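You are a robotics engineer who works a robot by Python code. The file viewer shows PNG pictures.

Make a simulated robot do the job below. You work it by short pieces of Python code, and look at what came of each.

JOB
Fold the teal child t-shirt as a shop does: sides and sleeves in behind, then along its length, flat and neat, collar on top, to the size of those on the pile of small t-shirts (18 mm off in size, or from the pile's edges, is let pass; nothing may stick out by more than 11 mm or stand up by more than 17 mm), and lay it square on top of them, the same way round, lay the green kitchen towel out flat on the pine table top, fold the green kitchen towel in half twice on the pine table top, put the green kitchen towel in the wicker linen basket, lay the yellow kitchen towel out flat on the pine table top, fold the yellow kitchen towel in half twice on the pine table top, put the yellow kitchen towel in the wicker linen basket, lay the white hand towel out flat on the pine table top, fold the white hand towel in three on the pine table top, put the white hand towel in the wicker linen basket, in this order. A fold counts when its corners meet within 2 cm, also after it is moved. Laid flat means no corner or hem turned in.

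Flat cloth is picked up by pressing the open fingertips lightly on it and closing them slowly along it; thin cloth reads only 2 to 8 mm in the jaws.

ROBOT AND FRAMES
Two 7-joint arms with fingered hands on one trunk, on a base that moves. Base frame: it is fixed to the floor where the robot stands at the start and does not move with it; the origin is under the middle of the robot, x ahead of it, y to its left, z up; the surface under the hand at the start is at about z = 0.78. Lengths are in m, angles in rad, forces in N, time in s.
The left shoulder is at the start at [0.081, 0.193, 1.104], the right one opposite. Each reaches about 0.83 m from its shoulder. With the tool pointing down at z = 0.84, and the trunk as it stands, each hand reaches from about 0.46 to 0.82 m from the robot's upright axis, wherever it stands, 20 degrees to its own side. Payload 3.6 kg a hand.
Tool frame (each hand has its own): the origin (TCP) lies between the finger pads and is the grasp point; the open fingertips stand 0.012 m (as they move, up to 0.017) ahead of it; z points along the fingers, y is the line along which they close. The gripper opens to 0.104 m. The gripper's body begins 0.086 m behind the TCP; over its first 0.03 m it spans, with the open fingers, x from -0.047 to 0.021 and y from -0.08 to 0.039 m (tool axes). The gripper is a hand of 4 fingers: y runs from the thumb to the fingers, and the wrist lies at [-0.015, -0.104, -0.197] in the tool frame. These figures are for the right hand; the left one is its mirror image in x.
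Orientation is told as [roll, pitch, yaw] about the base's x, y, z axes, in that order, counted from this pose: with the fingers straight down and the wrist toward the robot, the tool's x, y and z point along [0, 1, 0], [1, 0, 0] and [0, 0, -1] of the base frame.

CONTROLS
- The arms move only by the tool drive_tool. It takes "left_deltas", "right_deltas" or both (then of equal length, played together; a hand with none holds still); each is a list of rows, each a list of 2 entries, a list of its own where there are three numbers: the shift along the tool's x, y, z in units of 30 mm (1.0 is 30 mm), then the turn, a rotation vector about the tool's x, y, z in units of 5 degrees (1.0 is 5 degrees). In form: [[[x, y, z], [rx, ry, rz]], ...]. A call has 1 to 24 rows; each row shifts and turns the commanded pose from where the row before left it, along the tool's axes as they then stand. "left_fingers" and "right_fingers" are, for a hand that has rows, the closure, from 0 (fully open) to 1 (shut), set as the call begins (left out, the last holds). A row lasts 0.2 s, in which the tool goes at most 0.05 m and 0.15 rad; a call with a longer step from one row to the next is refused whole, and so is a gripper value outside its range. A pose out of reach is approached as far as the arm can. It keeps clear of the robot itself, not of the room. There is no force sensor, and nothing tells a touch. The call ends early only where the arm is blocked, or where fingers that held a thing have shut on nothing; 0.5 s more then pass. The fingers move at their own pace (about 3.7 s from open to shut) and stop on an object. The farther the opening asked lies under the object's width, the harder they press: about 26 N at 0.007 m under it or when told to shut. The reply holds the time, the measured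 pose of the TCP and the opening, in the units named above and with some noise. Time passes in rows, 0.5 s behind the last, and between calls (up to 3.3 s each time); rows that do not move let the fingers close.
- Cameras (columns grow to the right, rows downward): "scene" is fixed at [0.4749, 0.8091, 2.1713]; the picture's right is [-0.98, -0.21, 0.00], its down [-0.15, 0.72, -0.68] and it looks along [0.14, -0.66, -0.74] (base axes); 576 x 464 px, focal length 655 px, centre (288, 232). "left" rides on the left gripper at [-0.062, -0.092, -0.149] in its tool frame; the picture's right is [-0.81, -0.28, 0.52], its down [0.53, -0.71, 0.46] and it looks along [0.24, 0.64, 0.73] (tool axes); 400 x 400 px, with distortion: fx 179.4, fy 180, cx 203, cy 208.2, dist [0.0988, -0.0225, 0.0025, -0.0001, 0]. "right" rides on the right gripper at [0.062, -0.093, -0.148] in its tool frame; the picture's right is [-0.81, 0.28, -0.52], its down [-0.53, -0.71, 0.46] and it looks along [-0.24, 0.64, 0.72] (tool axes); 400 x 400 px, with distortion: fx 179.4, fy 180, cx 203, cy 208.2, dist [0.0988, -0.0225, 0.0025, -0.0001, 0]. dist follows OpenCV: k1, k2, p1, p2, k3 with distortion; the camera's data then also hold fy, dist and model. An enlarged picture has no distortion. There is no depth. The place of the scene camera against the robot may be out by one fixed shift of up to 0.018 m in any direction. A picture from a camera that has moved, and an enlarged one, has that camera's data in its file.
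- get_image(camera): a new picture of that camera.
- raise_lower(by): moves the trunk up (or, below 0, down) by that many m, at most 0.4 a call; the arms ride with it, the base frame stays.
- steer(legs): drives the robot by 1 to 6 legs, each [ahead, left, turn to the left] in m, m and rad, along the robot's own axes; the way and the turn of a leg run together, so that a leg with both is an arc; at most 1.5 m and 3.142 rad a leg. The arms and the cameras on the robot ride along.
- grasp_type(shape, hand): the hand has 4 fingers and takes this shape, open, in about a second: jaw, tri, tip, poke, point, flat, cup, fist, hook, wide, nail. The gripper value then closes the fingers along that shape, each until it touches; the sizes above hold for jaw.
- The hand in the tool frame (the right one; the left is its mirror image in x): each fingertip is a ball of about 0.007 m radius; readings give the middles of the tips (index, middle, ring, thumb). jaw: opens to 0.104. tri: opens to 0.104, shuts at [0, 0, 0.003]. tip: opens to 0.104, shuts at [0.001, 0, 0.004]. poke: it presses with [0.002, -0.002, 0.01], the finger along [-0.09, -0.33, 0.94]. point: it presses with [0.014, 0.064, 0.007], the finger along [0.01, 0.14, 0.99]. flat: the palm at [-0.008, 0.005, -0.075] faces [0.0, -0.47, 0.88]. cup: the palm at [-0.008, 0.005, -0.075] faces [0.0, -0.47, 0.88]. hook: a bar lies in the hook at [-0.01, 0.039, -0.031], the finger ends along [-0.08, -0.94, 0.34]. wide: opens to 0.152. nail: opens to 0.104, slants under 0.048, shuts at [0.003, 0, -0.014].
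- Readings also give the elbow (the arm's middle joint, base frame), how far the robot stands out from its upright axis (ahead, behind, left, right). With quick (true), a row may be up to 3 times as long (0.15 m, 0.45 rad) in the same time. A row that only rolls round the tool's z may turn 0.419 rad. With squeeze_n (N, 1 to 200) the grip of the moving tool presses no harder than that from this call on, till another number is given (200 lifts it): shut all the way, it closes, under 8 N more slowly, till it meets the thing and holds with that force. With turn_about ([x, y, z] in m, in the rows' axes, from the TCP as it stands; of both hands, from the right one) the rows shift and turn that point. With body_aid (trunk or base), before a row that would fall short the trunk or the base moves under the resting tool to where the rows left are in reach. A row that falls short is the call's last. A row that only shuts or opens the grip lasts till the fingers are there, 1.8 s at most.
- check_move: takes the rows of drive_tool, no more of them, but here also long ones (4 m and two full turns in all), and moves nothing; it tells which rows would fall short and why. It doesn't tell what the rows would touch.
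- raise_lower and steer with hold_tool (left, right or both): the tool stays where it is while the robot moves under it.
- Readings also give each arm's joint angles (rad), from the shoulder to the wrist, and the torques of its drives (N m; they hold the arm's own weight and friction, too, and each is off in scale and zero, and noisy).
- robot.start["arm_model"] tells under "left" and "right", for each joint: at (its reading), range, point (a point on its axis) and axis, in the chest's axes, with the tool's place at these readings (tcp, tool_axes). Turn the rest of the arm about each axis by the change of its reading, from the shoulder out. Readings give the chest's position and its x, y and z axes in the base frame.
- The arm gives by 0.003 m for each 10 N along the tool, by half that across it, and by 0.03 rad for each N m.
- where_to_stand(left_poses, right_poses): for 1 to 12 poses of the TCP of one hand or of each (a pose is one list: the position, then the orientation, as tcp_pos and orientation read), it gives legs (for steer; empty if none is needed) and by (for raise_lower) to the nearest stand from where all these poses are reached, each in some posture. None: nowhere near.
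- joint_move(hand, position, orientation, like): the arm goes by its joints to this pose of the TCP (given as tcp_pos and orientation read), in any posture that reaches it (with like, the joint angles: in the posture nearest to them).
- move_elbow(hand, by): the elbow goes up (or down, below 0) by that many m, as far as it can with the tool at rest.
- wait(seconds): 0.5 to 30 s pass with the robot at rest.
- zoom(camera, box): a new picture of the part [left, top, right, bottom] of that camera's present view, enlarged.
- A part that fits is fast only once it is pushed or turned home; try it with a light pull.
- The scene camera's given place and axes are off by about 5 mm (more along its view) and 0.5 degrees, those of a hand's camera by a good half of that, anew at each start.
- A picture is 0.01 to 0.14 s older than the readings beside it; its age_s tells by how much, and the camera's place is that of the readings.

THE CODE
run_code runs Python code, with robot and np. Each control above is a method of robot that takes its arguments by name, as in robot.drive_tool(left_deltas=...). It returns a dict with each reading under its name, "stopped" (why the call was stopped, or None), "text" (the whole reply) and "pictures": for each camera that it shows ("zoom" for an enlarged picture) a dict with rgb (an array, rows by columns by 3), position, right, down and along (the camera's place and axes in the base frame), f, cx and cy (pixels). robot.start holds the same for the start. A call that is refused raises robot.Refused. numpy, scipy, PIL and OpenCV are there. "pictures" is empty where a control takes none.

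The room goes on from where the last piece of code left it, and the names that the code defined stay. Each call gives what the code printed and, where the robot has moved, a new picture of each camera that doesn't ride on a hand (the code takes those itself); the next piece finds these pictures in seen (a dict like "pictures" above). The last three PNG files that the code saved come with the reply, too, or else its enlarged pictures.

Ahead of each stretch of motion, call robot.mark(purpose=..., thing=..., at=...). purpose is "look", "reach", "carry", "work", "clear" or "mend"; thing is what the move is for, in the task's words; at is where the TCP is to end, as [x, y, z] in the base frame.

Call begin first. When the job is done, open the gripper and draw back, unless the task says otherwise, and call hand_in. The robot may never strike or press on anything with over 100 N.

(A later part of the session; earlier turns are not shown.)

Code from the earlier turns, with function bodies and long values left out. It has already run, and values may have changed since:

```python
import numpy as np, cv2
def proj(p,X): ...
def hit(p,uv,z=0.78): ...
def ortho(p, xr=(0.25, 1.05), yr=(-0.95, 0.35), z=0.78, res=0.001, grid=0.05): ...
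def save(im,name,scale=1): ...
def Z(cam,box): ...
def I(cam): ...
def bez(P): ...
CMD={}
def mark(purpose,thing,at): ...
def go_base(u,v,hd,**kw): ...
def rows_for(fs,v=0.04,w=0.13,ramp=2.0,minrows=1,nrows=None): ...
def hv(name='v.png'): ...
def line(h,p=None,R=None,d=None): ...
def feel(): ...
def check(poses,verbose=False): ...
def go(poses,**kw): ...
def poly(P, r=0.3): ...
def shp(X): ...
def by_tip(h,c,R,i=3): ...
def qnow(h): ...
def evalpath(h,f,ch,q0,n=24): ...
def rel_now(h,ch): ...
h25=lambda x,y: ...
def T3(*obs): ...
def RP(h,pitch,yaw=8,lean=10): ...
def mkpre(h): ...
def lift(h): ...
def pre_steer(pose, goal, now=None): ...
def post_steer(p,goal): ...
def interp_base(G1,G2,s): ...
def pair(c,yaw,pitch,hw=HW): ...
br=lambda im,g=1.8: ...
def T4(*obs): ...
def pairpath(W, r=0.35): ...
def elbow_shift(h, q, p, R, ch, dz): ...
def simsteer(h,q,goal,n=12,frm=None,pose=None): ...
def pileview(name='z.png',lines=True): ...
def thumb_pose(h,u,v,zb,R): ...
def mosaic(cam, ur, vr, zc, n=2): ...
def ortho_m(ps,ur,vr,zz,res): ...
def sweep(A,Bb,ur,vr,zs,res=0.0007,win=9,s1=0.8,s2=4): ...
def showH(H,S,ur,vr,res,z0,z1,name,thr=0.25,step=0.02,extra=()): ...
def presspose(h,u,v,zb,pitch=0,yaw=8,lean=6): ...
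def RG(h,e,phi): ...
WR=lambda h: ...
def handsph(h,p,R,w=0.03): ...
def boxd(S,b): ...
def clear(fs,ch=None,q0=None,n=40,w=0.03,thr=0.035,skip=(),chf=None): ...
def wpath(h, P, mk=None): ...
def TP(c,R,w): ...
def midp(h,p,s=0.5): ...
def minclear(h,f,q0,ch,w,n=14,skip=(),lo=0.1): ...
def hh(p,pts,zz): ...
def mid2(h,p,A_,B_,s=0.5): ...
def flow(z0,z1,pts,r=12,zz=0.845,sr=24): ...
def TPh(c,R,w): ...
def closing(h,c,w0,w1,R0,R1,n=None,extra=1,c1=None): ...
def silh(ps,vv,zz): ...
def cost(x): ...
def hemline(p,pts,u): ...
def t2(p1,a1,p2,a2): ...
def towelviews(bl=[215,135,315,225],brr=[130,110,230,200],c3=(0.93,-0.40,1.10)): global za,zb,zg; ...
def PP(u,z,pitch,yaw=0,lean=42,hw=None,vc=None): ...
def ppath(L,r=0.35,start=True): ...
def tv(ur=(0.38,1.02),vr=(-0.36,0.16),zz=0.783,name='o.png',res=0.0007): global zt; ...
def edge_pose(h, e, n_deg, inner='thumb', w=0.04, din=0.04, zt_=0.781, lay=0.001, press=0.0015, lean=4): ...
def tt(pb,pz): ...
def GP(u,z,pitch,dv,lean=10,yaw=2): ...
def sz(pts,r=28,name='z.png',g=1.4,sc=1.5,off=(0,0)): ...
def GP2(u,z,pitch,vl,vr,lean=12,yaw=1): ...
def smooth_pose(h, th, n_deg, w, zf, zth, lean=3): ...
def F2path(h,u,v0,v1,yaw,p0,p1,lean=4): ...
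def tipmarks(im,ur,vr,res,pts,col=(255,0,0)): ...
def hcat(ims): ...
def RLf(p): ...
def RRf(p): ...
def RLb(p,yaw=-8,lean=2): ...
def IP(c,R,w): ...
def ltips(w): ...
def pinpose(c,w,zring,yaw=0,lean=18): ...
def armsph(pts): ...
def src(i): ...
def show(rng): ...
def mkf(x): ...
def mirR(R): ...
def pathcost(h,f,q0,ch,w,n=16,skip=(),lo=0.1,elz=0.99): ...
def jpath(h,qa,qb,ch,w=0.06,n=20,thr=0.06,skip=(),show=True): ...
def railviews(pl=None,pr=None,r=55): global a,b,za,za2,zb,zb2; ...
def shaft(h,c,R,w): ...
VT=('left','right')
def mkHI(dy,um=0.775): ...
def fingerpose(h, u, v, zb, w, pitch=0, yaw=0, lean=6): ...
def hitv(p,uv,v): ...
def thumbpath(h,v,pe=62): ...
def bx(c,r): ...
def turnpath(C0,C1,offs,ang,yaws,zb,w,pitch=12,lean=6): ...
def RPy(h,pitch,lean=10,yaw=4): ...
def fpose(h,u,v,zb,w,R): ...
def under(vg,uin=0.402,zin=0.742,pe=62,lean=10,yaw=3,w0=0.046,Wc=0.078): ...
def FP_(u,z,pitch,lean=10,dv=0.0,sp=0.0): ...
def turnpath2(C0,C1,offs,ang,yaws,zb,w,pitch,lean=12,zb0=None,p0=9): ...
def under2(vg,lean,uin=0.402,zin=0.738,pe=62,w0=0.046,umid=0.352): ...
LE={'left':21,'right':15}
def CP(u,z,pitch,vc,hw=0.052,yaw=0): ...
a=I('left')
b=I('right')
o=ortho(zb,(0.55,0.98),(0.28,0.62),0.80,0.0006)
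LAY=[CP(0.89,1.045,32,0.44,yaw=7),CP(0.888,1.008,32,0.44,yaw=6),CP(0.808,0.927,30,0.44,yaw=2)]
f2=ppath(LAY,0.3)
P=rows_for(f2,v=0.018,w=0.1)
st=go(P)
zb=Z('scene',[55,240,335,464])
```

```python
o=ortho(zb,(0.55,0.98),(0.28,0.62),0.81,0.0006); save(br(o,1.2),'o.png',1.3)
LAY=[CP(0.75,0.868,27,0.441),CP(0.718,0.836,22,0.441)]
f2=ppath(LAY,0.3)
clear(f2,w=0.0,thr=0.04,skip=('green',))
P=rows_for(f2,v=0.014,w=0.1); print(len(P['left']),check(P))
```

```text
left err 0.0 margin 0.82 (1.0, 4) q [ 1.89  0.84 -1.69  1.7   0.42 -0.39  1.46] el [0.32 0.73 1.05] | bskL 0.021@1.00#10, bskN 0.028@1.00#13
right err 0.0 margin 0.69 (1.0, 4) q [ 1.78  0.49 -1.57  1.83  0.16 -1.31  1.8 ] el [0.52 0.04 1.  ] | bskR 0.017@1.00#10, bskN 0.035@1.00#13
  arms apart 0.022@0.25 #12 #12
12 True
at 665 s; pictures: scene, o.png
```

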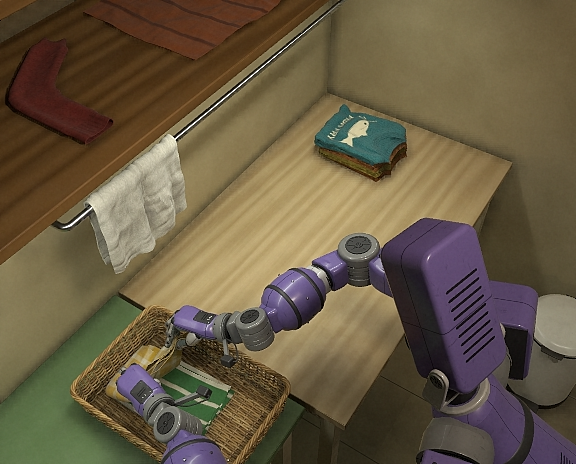

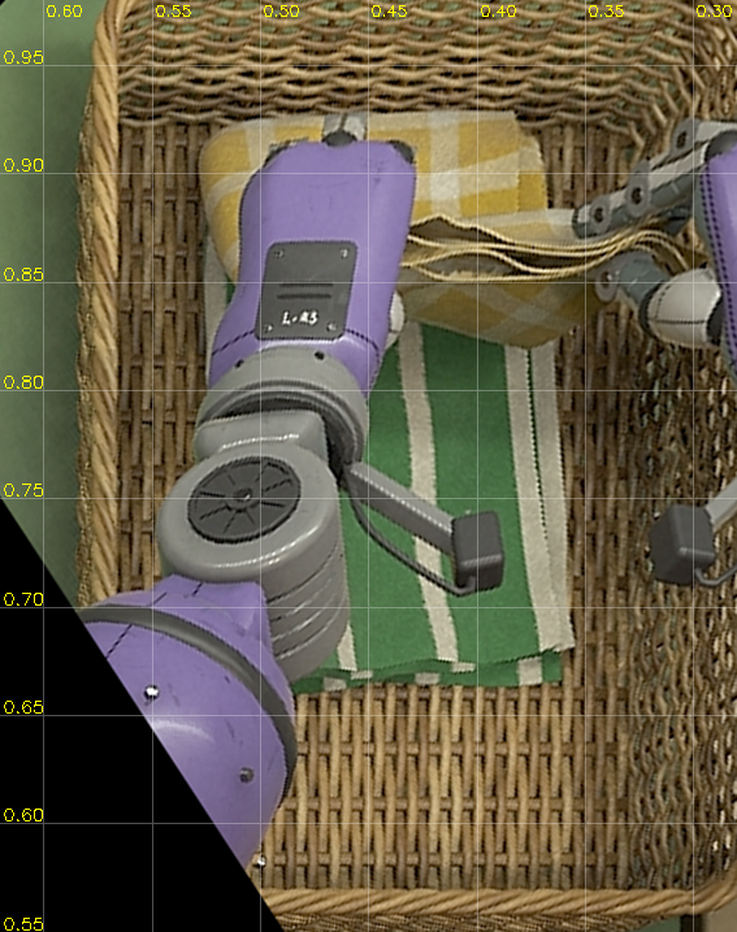

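```python
LAY=[CP(0.758,0.870,27,0.441),CP(0.727,0.834,22,0.441)]
f2=ppath(LAY,0.3)
P=rows_for(f2,v=0.014,w=0.1)
st=go(P); feel()
zb=Z('scene',[55,240,335,464]); save(br(zb['rgb'],1.2),'z0.png',1.6); hv()
```

```text
l [0.7267 0.4931 0.8344] d [-0.3  0.1  0.4] ang 0.3 w 0.0074 q [ 1.87  0.81 -1.67  1.66  0.44 -0.38  1.43] el [0.33 0.73 1.04]
r [0.7274 0.3885 0.8342] d [ 0.4 -0.5  0.2] ang 0.3 w 0.0 q [ 1.77  0.49 -1.55  1.79  0.16 -1.28  1.78] el [0.52 0.04 1.  ]
base [0.11  0.271] 12.2 chest [0.174 0.284 1.116] t 667.9
l tips [[-5.3, 7.1, 3.5], [11.7, 7.9, 3.1], [28.0, 3.0, 0.5], [-1.1, -7.4, 0.8]] tq [15.89, 1.38, 6.72, 0.94, 0.04, 0.5, 0.06] tipz [0.8288 0.8238 0.8187 0.8243]
r tips [[7.0, 3.0, 4.4], [-11.8, 3.3, 5.0], [-28.0, -0.3, 0.8], [1.1, -10.2, 4.0]] tq [12.77, 0.41, 5.25, 3.03, -0.74, 0.02, 0.09] tipz [0.8261 0.8211 0.8196 0.8201]
at 668 s; pictures: scene, z0.png, v.png
```

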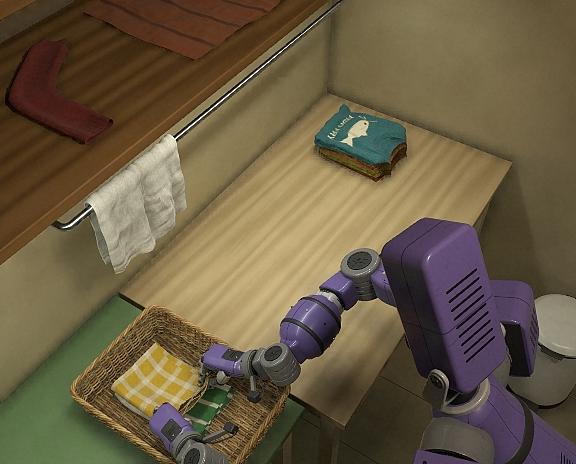

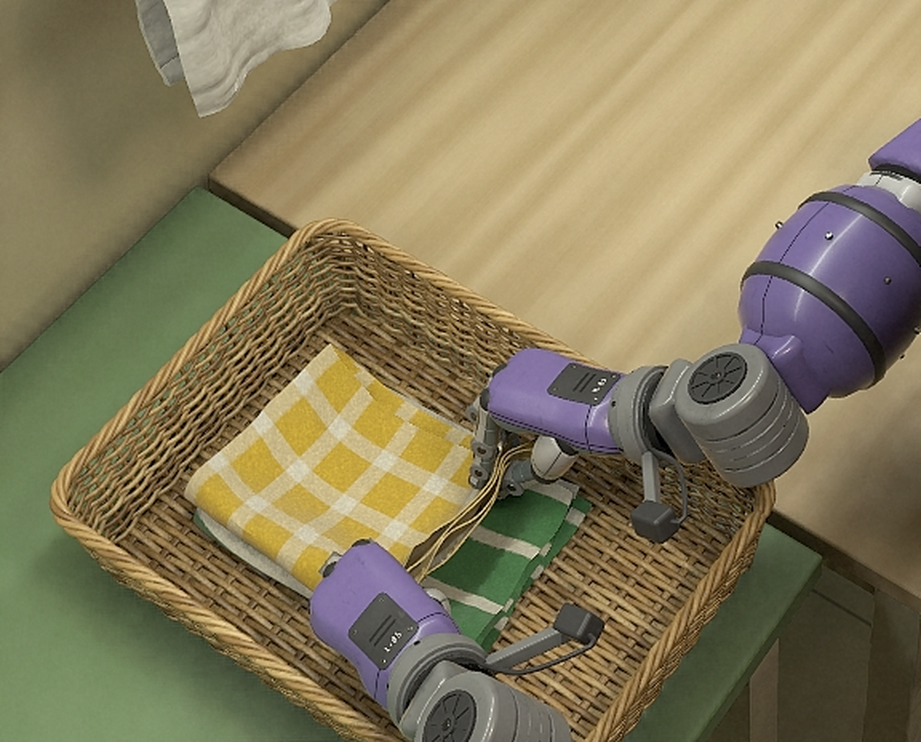

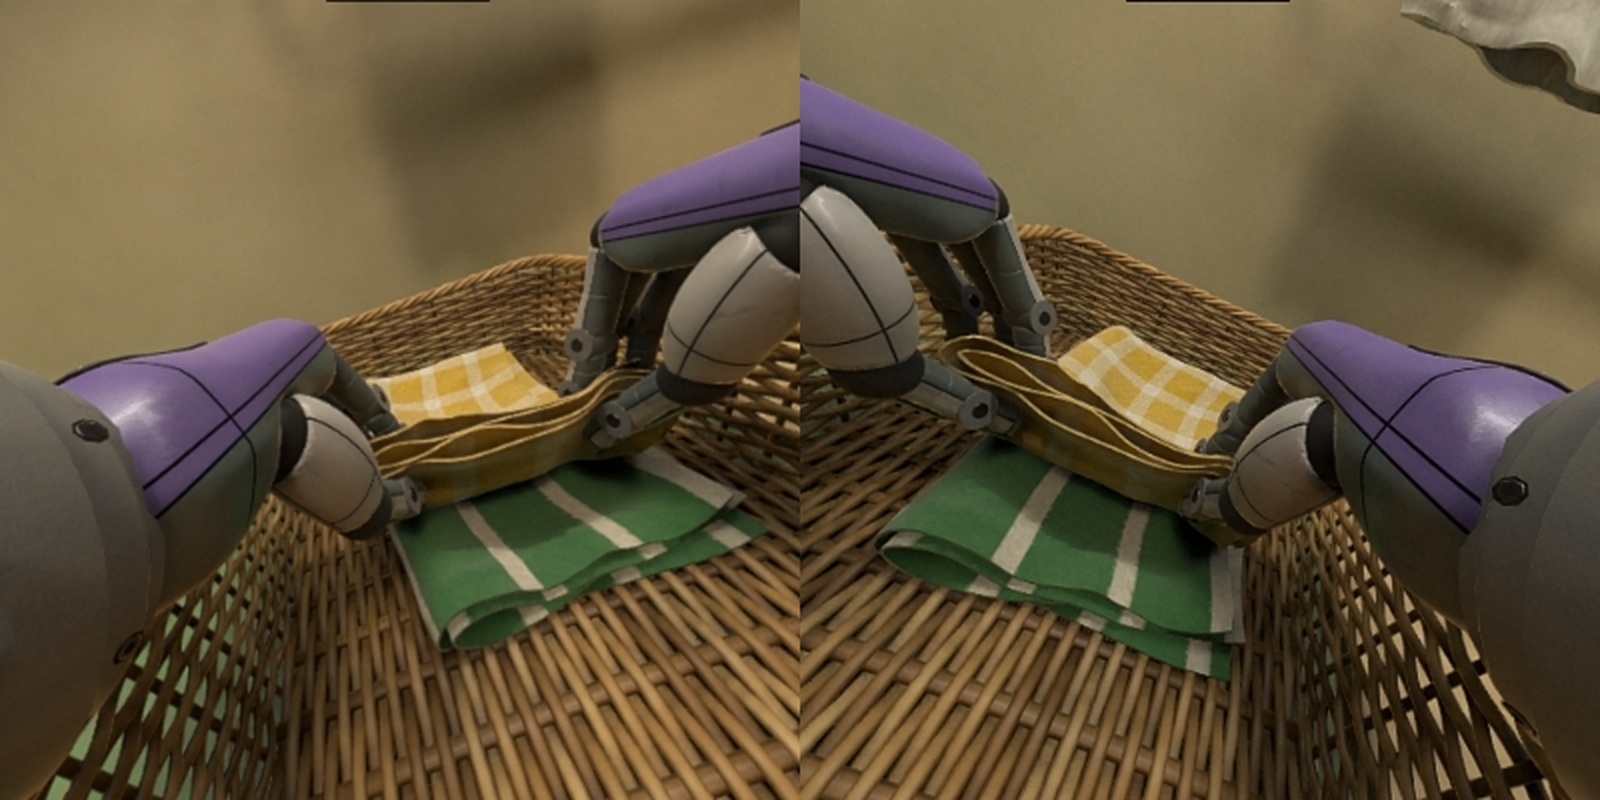

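```python
pa=Z('left',[340,225,400,285]); pb=Z('right',[185,295,245,355])
save(br(np.hstack([pa['rgb'],pb['rgb']]),1.6),'z1.png',2)
```

```text
at 668 s; pictures: z1.png
```

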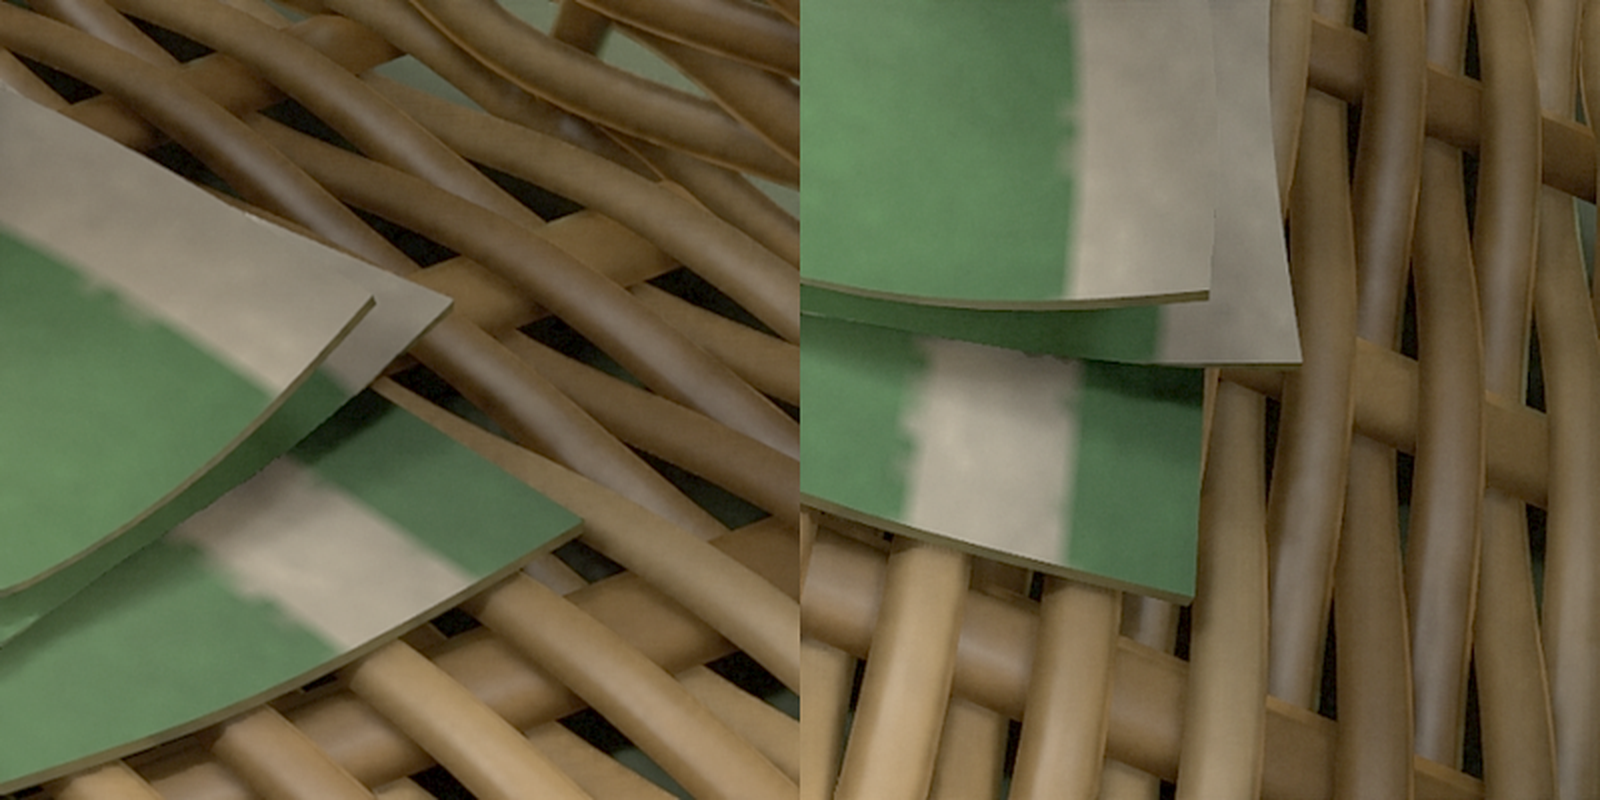

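```python
for nm,x,y in [('top',(373,297),(1208-800,292)),('third',(452,299),(1301-800,363)),('low',(582,522),(1194-800,598))]:
    print(nm,T4((pa,(x[0]/2,x[1]/2)),(pb,(y[0]/2,y[1]/2))))
pa2=Z('left',[280,215,400,335]); pb2=Z('right',[110,255,230,375])
save(br(np.hstack([pa2['rgb'],pb2['rgb']]),1.7),'z1.png',2)
```

```text
top (array([0.6845, 0.3594, 0.8045]), [[-1.4, -1.6], [-0.5, 2.0]])
third (array([0.6872, 0.3497, 0.7975]), [[-0.8, -0.9], [-0.2, 1.1]])
low (array([0.6744, 0.353 , 0.7901]), [[-0.8, -0.9], [-0.2, 1.2]])
at 668 s; pictures: z1.png
```

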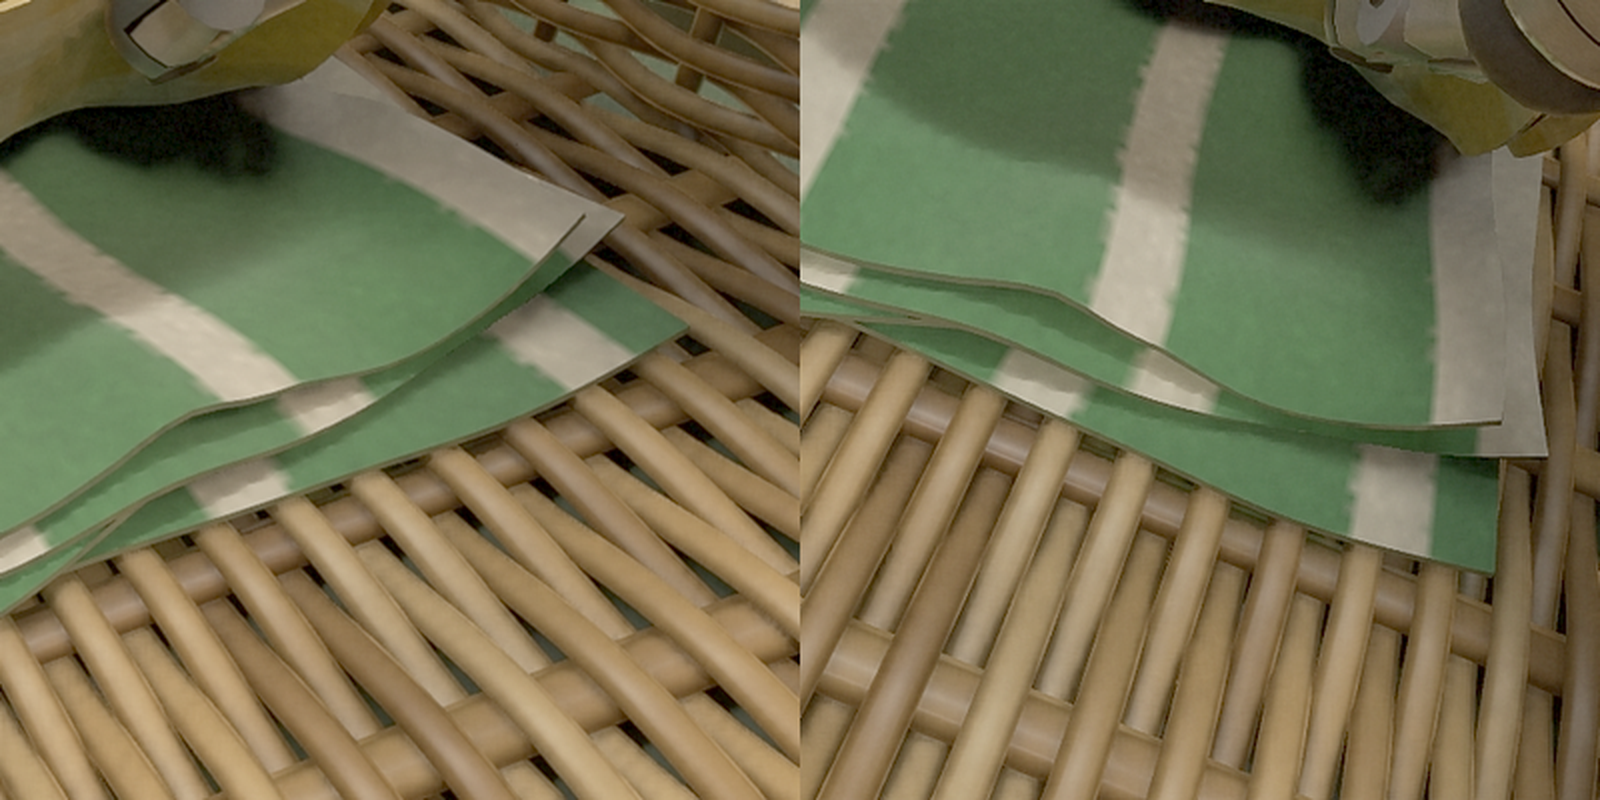

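```python
LAY=[CP(0.716,0.838,21,0.438),CP(0.706,0.831,19,0.436)]
f2=ppath(LAY,0.4)
clear(f2,w=0.0,thr=0.04,skip=('green',))
P=rows_for(f2,v=0.008,w=0.1); print(len(P['left']),check(P))
```

```text
left err 0.0 margin 0.78 (1.0, 4) q [ 1.91  0.84 -1.71  1.73  0.5  -0.43  1.42] el [0.32 0.73 1.05] | bskL 0.019@0.00#10, bskN 0.026@0.00#13
right err 0.0 margin 0.65 (1.0, 4) q [ 1.76  0.51 -1.55  1.86  0.2  -1.33  1.78] el [0.52 0.03 1.  ] | bskR 0.012@1.00#7, bskN 0.033@0.00#13
  arms apart 0.022@0.68 #12 #12
5 True
at 668 s; pictures: scene
```

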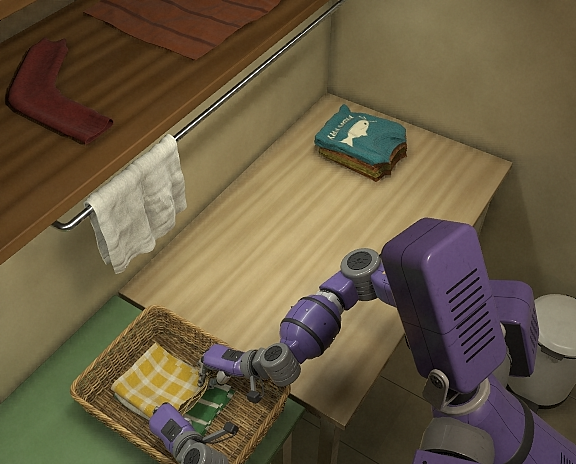

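```python
st=go(P); feel()
zb=Z('scene',[100,310,290,464]); o=ortho(zb,(0.62,0.96),(0.31,0.58),0.805,0.0005); save(br(o,1.2),'o.png',1.3); hv()
```

```text
l [0.7062 0.4879 0.8305] d [ 0.2 -0.1 -0.5] ang 0.2 w 0.0074 q [ 1.9   0.84 -1.7   1.73  0.51 -0.43  1.42] el [0.32 0.73 1.05]
r [0.7065 0.3838 0.8304] d [ 0.5 -0.2 -0.6] ang 0.3 w 0.0 q [ 1.77  0.51 -1.56  1.86  0.21 -1.32  1.78] el [0.52 0.03 1.  ]
base [0.11  0.271] 12.2 chest [0.174 0.284 1.116] t 669.4
l tips [[-5.3, 7.1, 3.5], [11.7, 7.9, 3.1], [28.0, 3.0, 0.5], [-1.1, -7.4, 0.8]] tq [15.05, 1.82, 6.78, 1.29, 0.0, 0.51, 0.08] tipz [0.8245 0.8193 0.8145 0.8208]
r tips [[7.0, 3.0, 4.4], [-11.8, 3.3, 5.0], [-28.0, -0.3, 0.8], [1.1, -10.2, 4.0]] tq [12.36, -0.22, 5.11, 2.82, -0.87, 0.14, 0.13] tipz [0.822  0.8171 0.8158 0.8167]
at 669 s; pictures: scene, o.png, v.png
```

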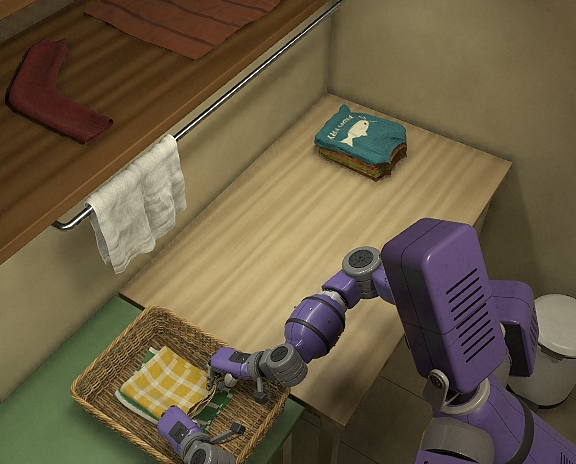

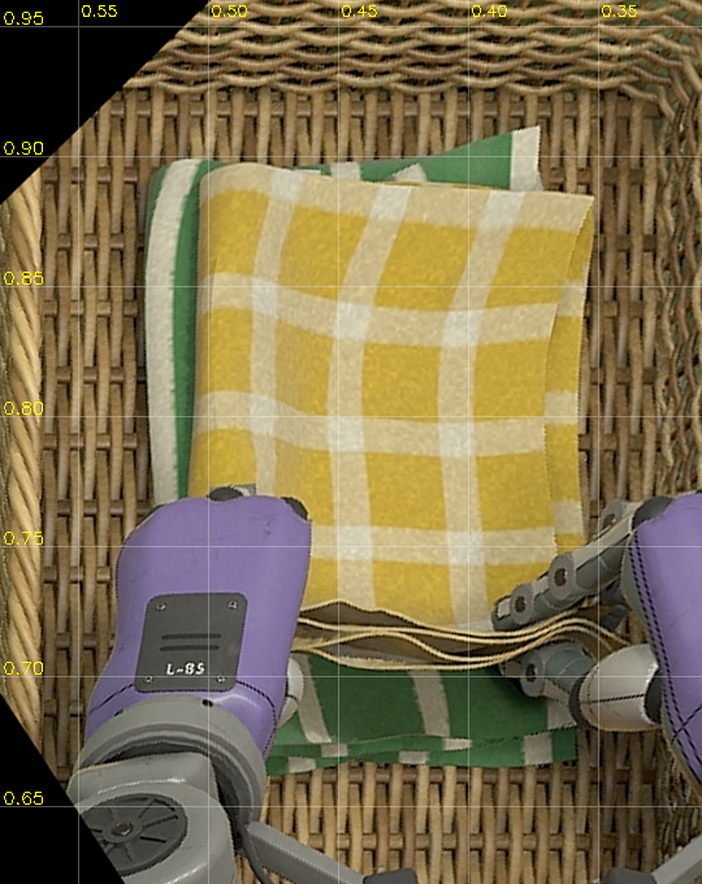

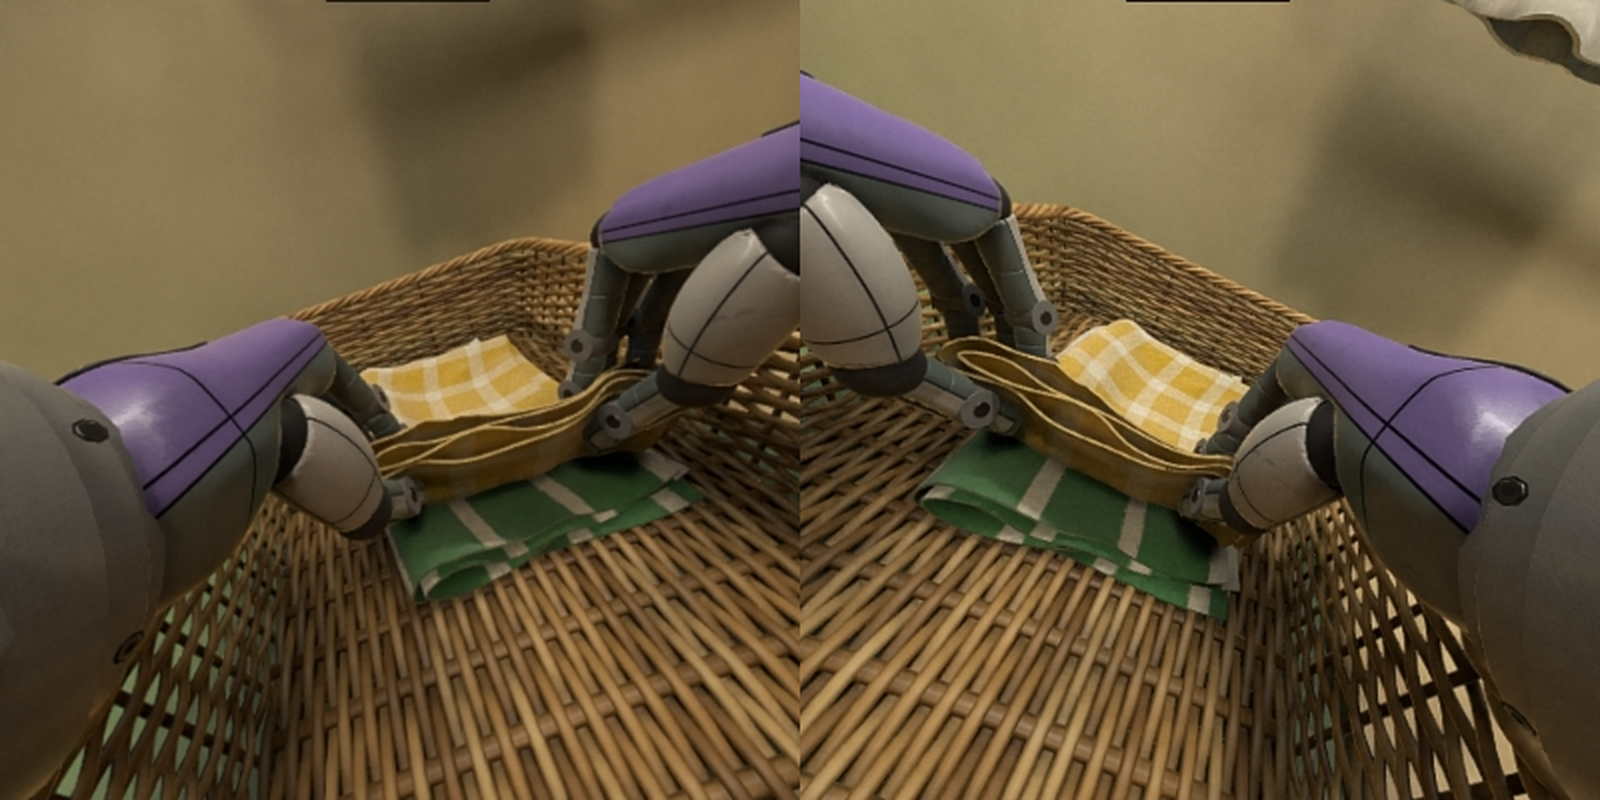

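```python
pa=Z('left',[315,215,375,275]); pb=Z('right',[185,268,245,328])
save(br(np.hstack([pa['rgb'],pb['rgb']]),1.6),'z1.png',2)
th={h:CMD[h][0]+CMD[h][1]@np.array([0,-0.010,0.003]) for h in VT}; print(th)
P={h:closing(h,th[h],0.004,0.034,CMD[h][1],CMD[h][1],extra=0,c1=th[h]+[-0.024,0,-0.002]) for h in VT}
print(len(P['left']),P['left'][-1][0],P['right'][-1][0])
ff={h:bez([CMD[h],P[h][-1]]) for h in VT}; clear(ff,w=0.034,thr=0.04,skip=('green',))
```

```text
{'left': array([0.69745665, 0.4869249 , 0.82509617]), 'right': array([0.69748824, 0.38477646, 0.82500442])}
6 [0.69599367 0.488      0.83381841] [0.69599367 0.384      0.83381841]
left err 0.0 margin 0.74 (1.0, 4) q [ 1.9   0.87 -1.7   1.78  0.49 -0.45  1.42] el [0.31 0.74 1.05] | bskL 0.023@0.00#10, bskN 0.030@1.00#11
right err 0.0 margin 0.62 (1.0, 4) q [ 1.77  0.51 -1.56  1.9   0.2  -1.36  1.8 ] el [0.52 0.03 1.  ] | bskR 0.012@0.00#7, bskN 0.034@1.00#11
  arms apart 0.022@0.33 #12 #12
at 669 s; pictures: z1.png
```

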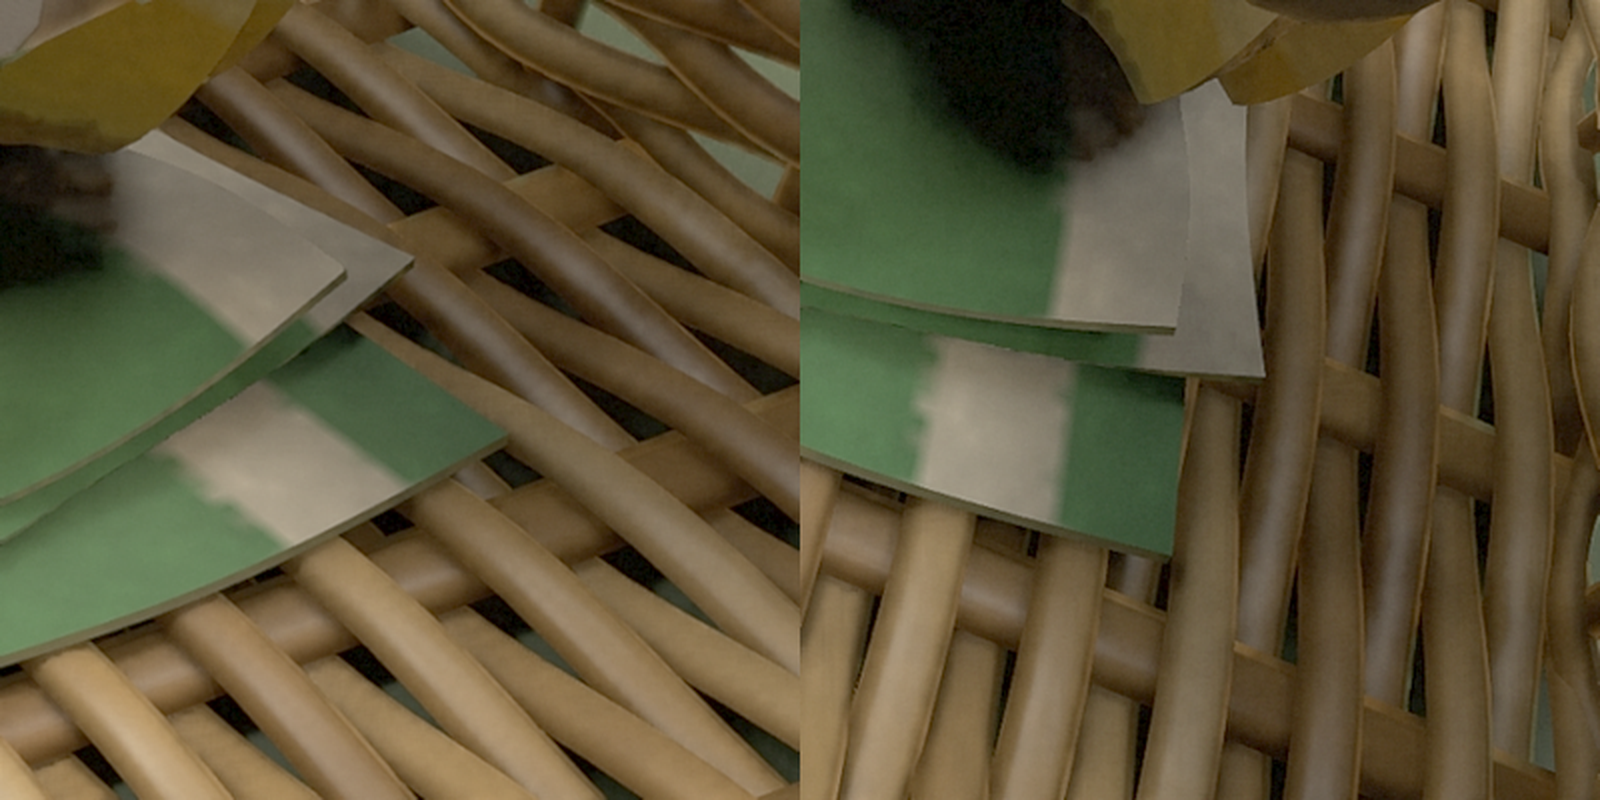

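```python
for nm,x,y in [('top',(346,270),(1175-800,328)),('third',(412,258),(1265-800,376)),('low',(508,436),(1171-800,554))]:
    print(nm,T4((pa,(x[0]/2,x[1]/2)),(pb,(y[0]/2,y[1]/2))))
P={h:closing(h,th[h],0.004,0.046,CMD[h][1],RP(h,15,0,LE[h]),extra=0,c1=th[h]+[-0.040,0,-0.001]) for h in VT}
ff={h:bez([CMD[h],P[h][-1]]) for h in VT}; clear(ff,w=0.046,thr=0.04,skip=('green',))
mark('clear','yellow kitchen towel',(0.688,0.436,0.835))
st=go(P,lw=0.046,rw=0.046); feel()
zb=Z('scene',[100,310,290,464]); o=ortho(zb,(0.62,0.96),(0.31,0.58),0.805,0.0005); save(br(o,1.2),'o.png',1.3); hv()
```

```text
top (array([0.683 , 0.3594, 0.8024]), [[-1.0, -1.5], [-0.5, 1.7]])
third (array([0.6869, 0.3496, 0.7961]), [[-1.1, -1.5], [-0.5, 1.8]])
low (array([0.6737, 0.3535, 0.791 ]), [[-1.4, -1.8], [-0.6, 2.2]])
left err 0.0 margin 0.72 (1.0, 4) q [ 1.99  0.87 -1.77  1.79  0.64 -0.47  1.37] el [0.32 0.74 1.07] | bskL 0.023@0.00#10, bskN 0.031@0.00#13
right err 0.0 margin 0.6 (1.0, 4) q [ 1.78  0.52 -1.53  1.91  0.3  -1.37  1.78] el [0.52 0.03 1.01] | bskR 0.012@0.00#7, bskN 0.036@0.00#11
  arms apart 0.022@1.00 #12 #12
l [0.6872 0.4881 0.8343] d [ 0.7  0.1 -0.5] ang 0.3 w 0.0437 q [ 1.97  0.87 -1.76  1.79  0.62 -0.47  1.37] el [0.32 0.74 1.06]
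r [0.6864 0.3835 0.8348] d [-0.1 -0.5  0. ] ang 0.4 w 0.046 q [ 1.77  0.52 -1.53  1.91  0.29 -1.38  1.77] el [0.52 0.03 1.  ]
base [0.11  0.271] 12.2 chest [0.174 0.284 1.116] t 671.5
l tips [[-6.0, 30.2, 3.8], [11.4, 30.5, 3.6], [27.7, 30.1, -0.5], [0.3, -30.6, 3.4]] tq [14.95, 0.62, 6.48, 0.84, 0.02, 0.63, 0.04] tipz [0.8339 0.8281 0.826  0.8161]
r tips [[5.6, 29.5, 4.3], [-10.9, 29.9, 4.1], [-26.6, 31.4, 0.3], [0.2, -30.8, 2.9]] tq [11.97, -0.33, 5.21, 3.22, -0.89, 0.01, 0.13] tipz [0.8329 0.8291 0.8292 0.8171]
at 672 s; pictures: scene, o.png, v.png
```

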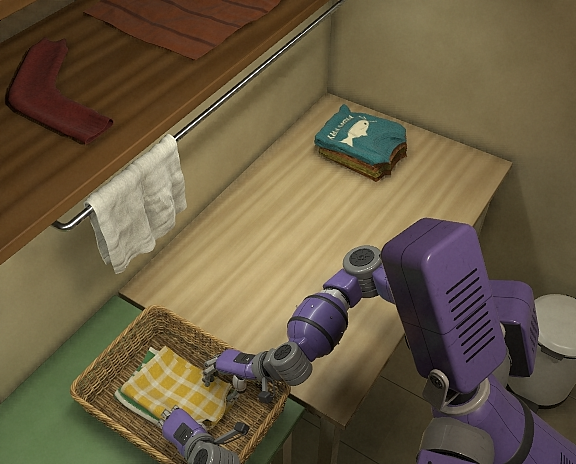

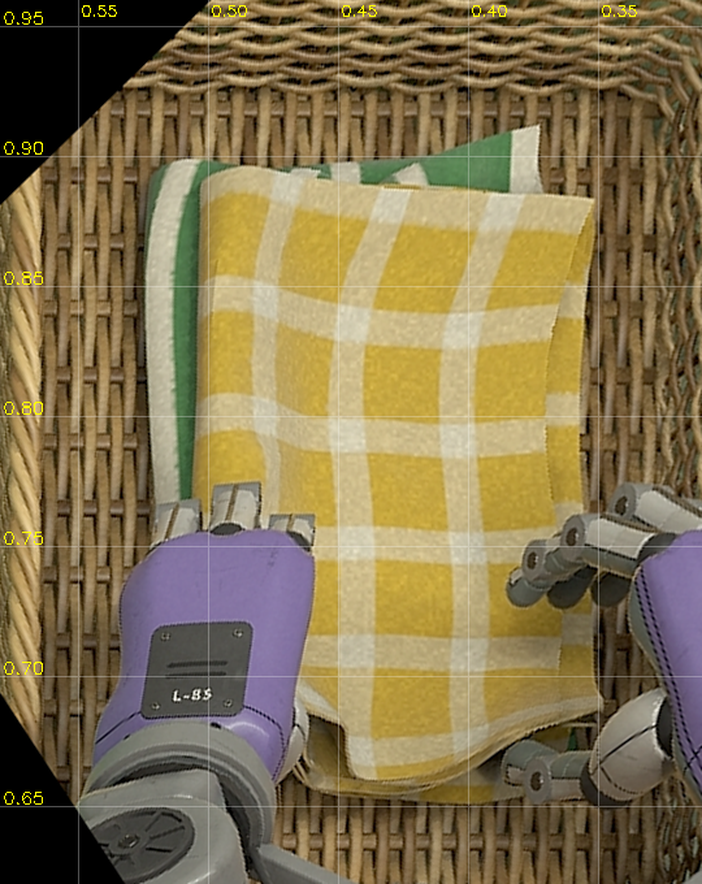

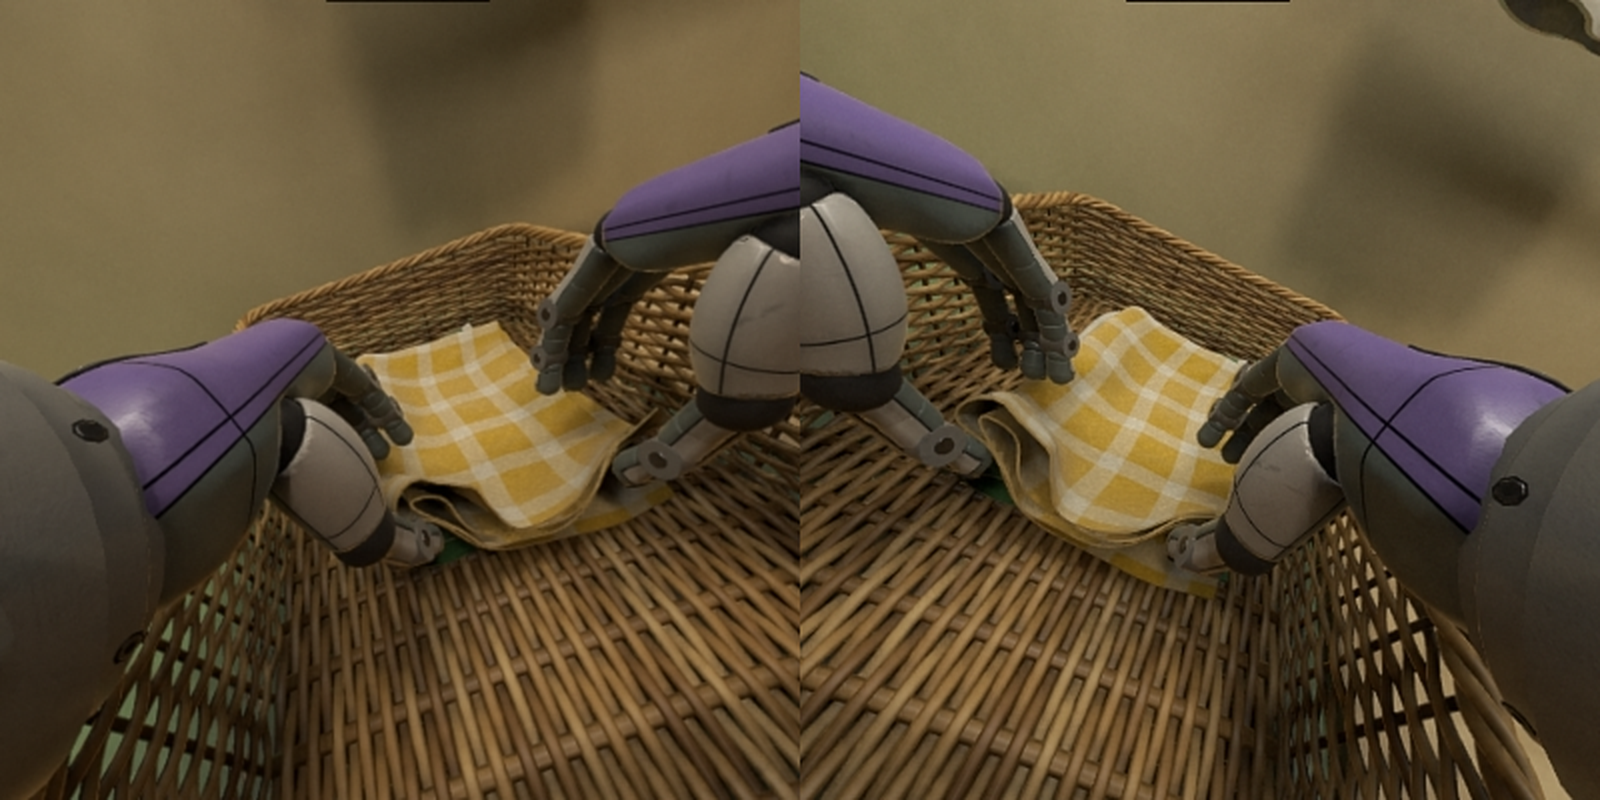

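```python
th={h:CMD[h][0]+CMD[h][1]@np.array([0,-0.0308,0.003]) for h in VT}; print(th)
P={h:closing(h,th[h],0.046,0.08,CMD[h][1],RP(h,12,0,LE[h]),extra=0,c1=th[h]+[-0.028,0,-0.001]) for h in VT}
ff={h:bez([CMD[h],P[h][-1]]) for h in VT}; clear(ff,w=0.08,thr=0.04,skip=('green',))
print(P['left'][-1][0])
```

```text
{'left': array([0.65745665, 0.4869249 , 0.82409617]), 'right': array([0.65748824, 0.38477646, 0.82400442])}
left err 0.0 margin 0.7 (1.0, 4) q [ 2.03  0.88 -1.81  1.82  0.74 -0.49  1.32] el [0.32 0.74 1.08] | bskL 0.028@0.00#10, bskN 0.033@1.00#9
right err 0.0 margin 0.58 (1.0, 4) q [ 1.78  0.52 -1.51  1.93  0.36 -1.4   1.76] el [0.52 0.03 1.01] | bskR 0.015@0.00#7, bskN 0.033@1.00#9
  arms apart 0.022@1.00 #12 #12
[0.67562979 0.488      0.83577388]
at 672 s; pictures: none, as the robot has not moved
```

```python
st=go(P,lw=0.08,rw=0.08); feel()
zb=Z('scene',[100,310,290,464]); o=ortho(zb,(0.60,0.96),(0.31,0.58),0.805,0.0005); save(br(o,1.2),'o.png',1.3); hv()
```

```text
l [0.6755 0.488  0.8356] d [-0.2  0.  -0.2] ang 0.3 w 0.0827 q [ 2.05  0.88 -1.83  1.82  0.72 -0.49  1.35] el [0.32 0.74 1.08]
r [0.6758 0.3833 0.8361] d [ 0.1 -0.7  0.3] ang 0.2 w 0.08 q [ 1.78  0.52 -1.52  1.93  0.37 -1.39  1.77] el [0.52 0.03 1.01]
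base [0.11  0.271] 12.2 chest [0.174 0.284 1.117] t 673.3
l tips [[-6.1, 47.1, 4.3], [11.4, 46.0, 3.7], [28.0, 48.4, 0.7], [0.3, -48.6, 3.2]] tq [14.95, 0.2, 6.39, 0.54, 0.03, 0.52, 0.03] tipz [0.8365 0.8307 0.8281 0.8155]
r tips [[6.3, 47.0, 3.3], [-11.0, 47.2, 3.6], [-27.9, 48.8, -0.2], [0.3, -48.3, 3.1]] tq [11.85, 0.41, 5.43, 2.61, -0.7, 0.2, 0.07] tipz [0.8373 0.8327 0.8323 0.8163]
at 673 s; pictures: scene, o.png, v.png
```

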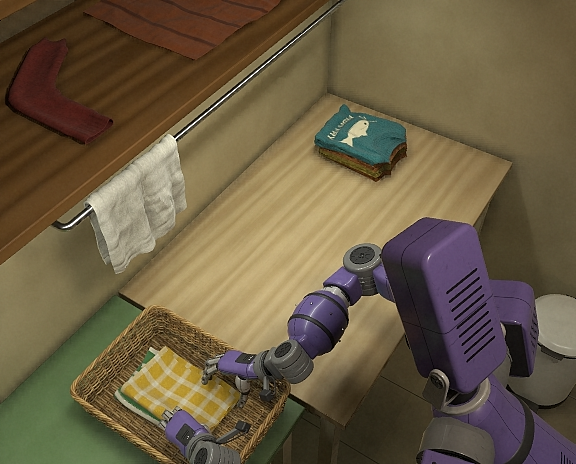

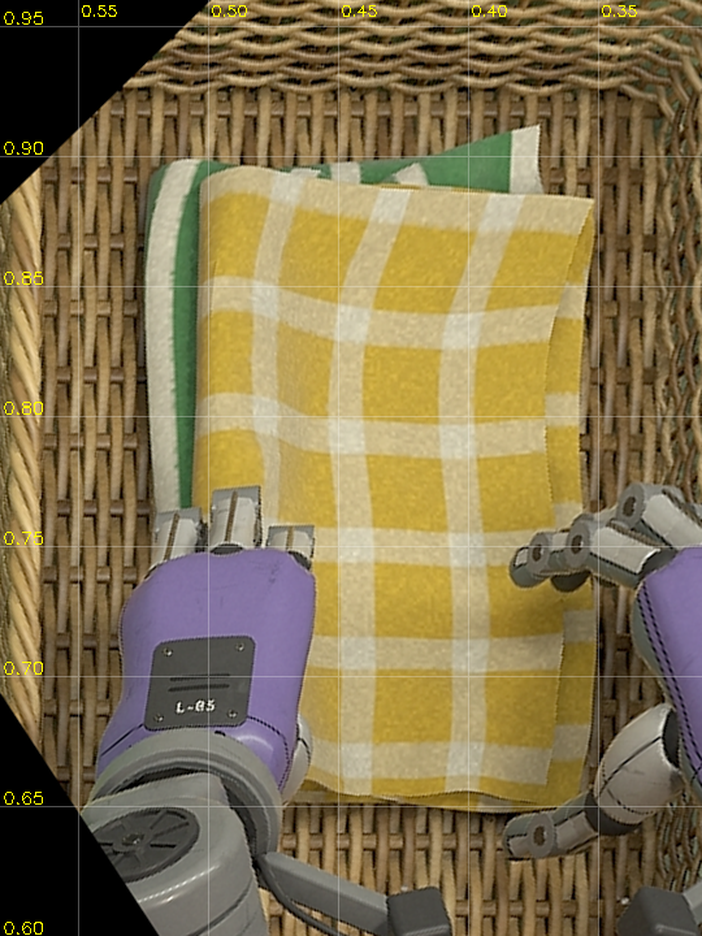

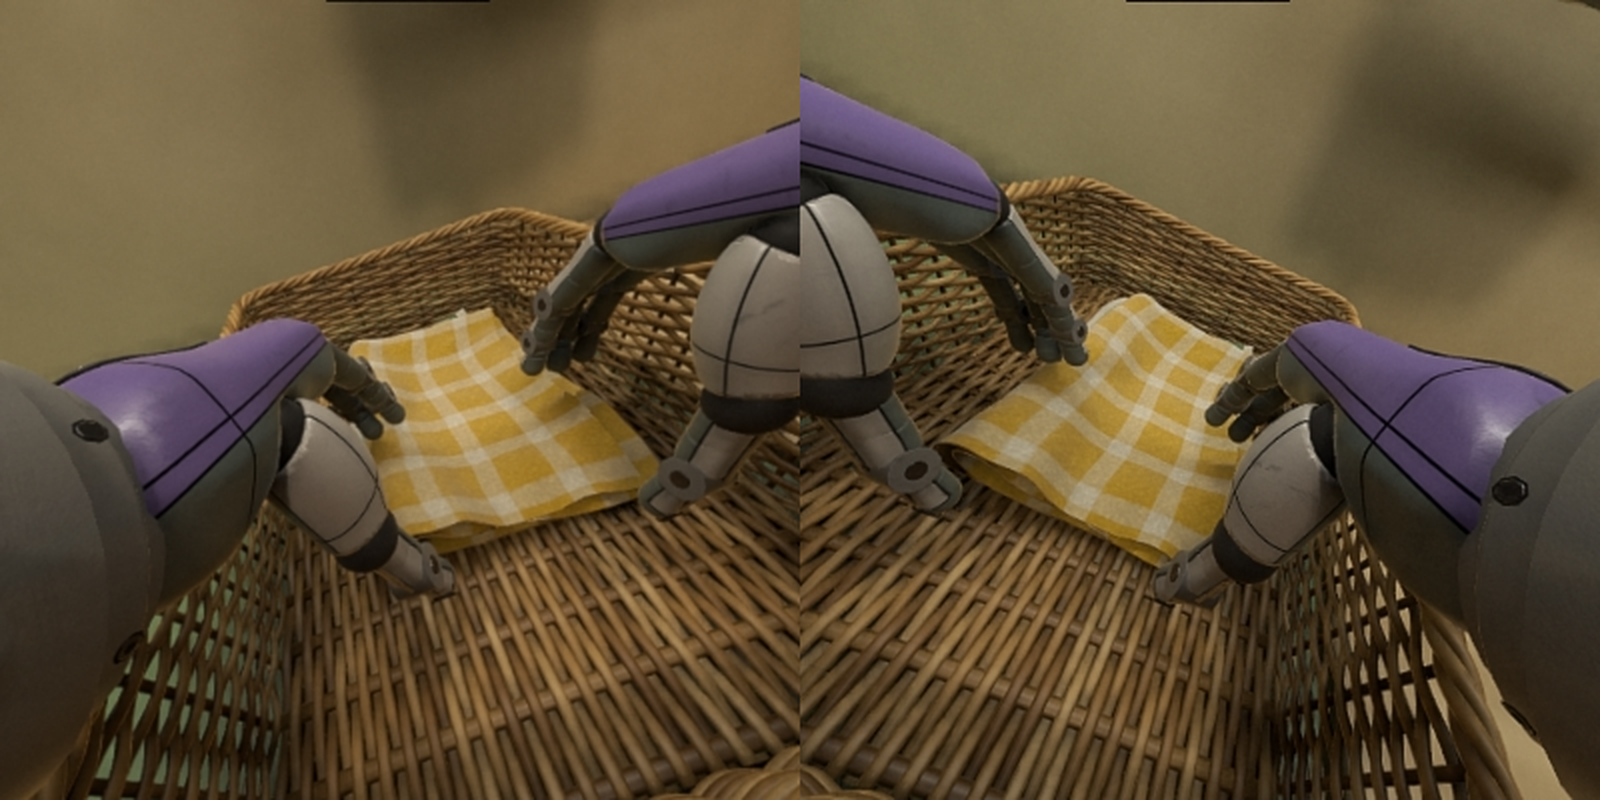

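```python
fs={h:line(h,d=[0.004,0,0.06]) for h in VT}
clear(fs,w=0.08,thr=0.04,skip=('green',))
st=go(rows_for(fs,v=0.025))
a=I('left'); b=I('right'); cc=np.array([0.655,0.355,0.80])
pa=Z('left',bx(proj(a,cc)[0],26)); pb=Z('right',bx(proj(b,cc)[0],26)); s=I('scene'); ps=Z('scene',bx(proj(s,cc)[0],16))
save(br(np.hstack([pa['rgb'],pb['rgb']]),1.5),'z1.png',2); save(br(ps['rgb'],1.3),'z0.png',1.4); hv()
```

```text
left err 0.0 margin 0.66 (1.0, 4) q [ 2.22  0.89 -1.86  1.86  0.94 -0.54  1.24] el [0.31 0.74 1.12] | bskL 0.029@0.00#7, bskN 0.033@0.00#9
right err 0.0 margin 0.54 (1.0, 6) q [ 1.89  0.52 -1.45  1.97  0.5  -1.46  1.71] el [0.53 0.03 1.04] | bskR 0.015@0.00#7, bskN 0.033@0.00#9
  arms apart 0.022@0.05 #12 #12
l [0.6797 0.4879 0.8956] d [ 0.  -0.1 -0.2] ang 0.3 w 0.0827 q [ 2.23  0.89 -1.87  1.86  0.94 -0.54  1.25] el [0.32 0.74 1.12]
r [0.6794 0.3831 0.8958] d [-0.2 -0.9  0. ] ang 0.2 w 0.08 q [ 1.89  0.53 -1.45  1.97  0.5  -1.46  1.71] el [0.53 0.03 1.04]
base [0.11  0.271] 12.2 chest [0.174 0.284 1.116] t 674.9
at 675 s; pictures: scene, z1.png, z0.png, v.png
```

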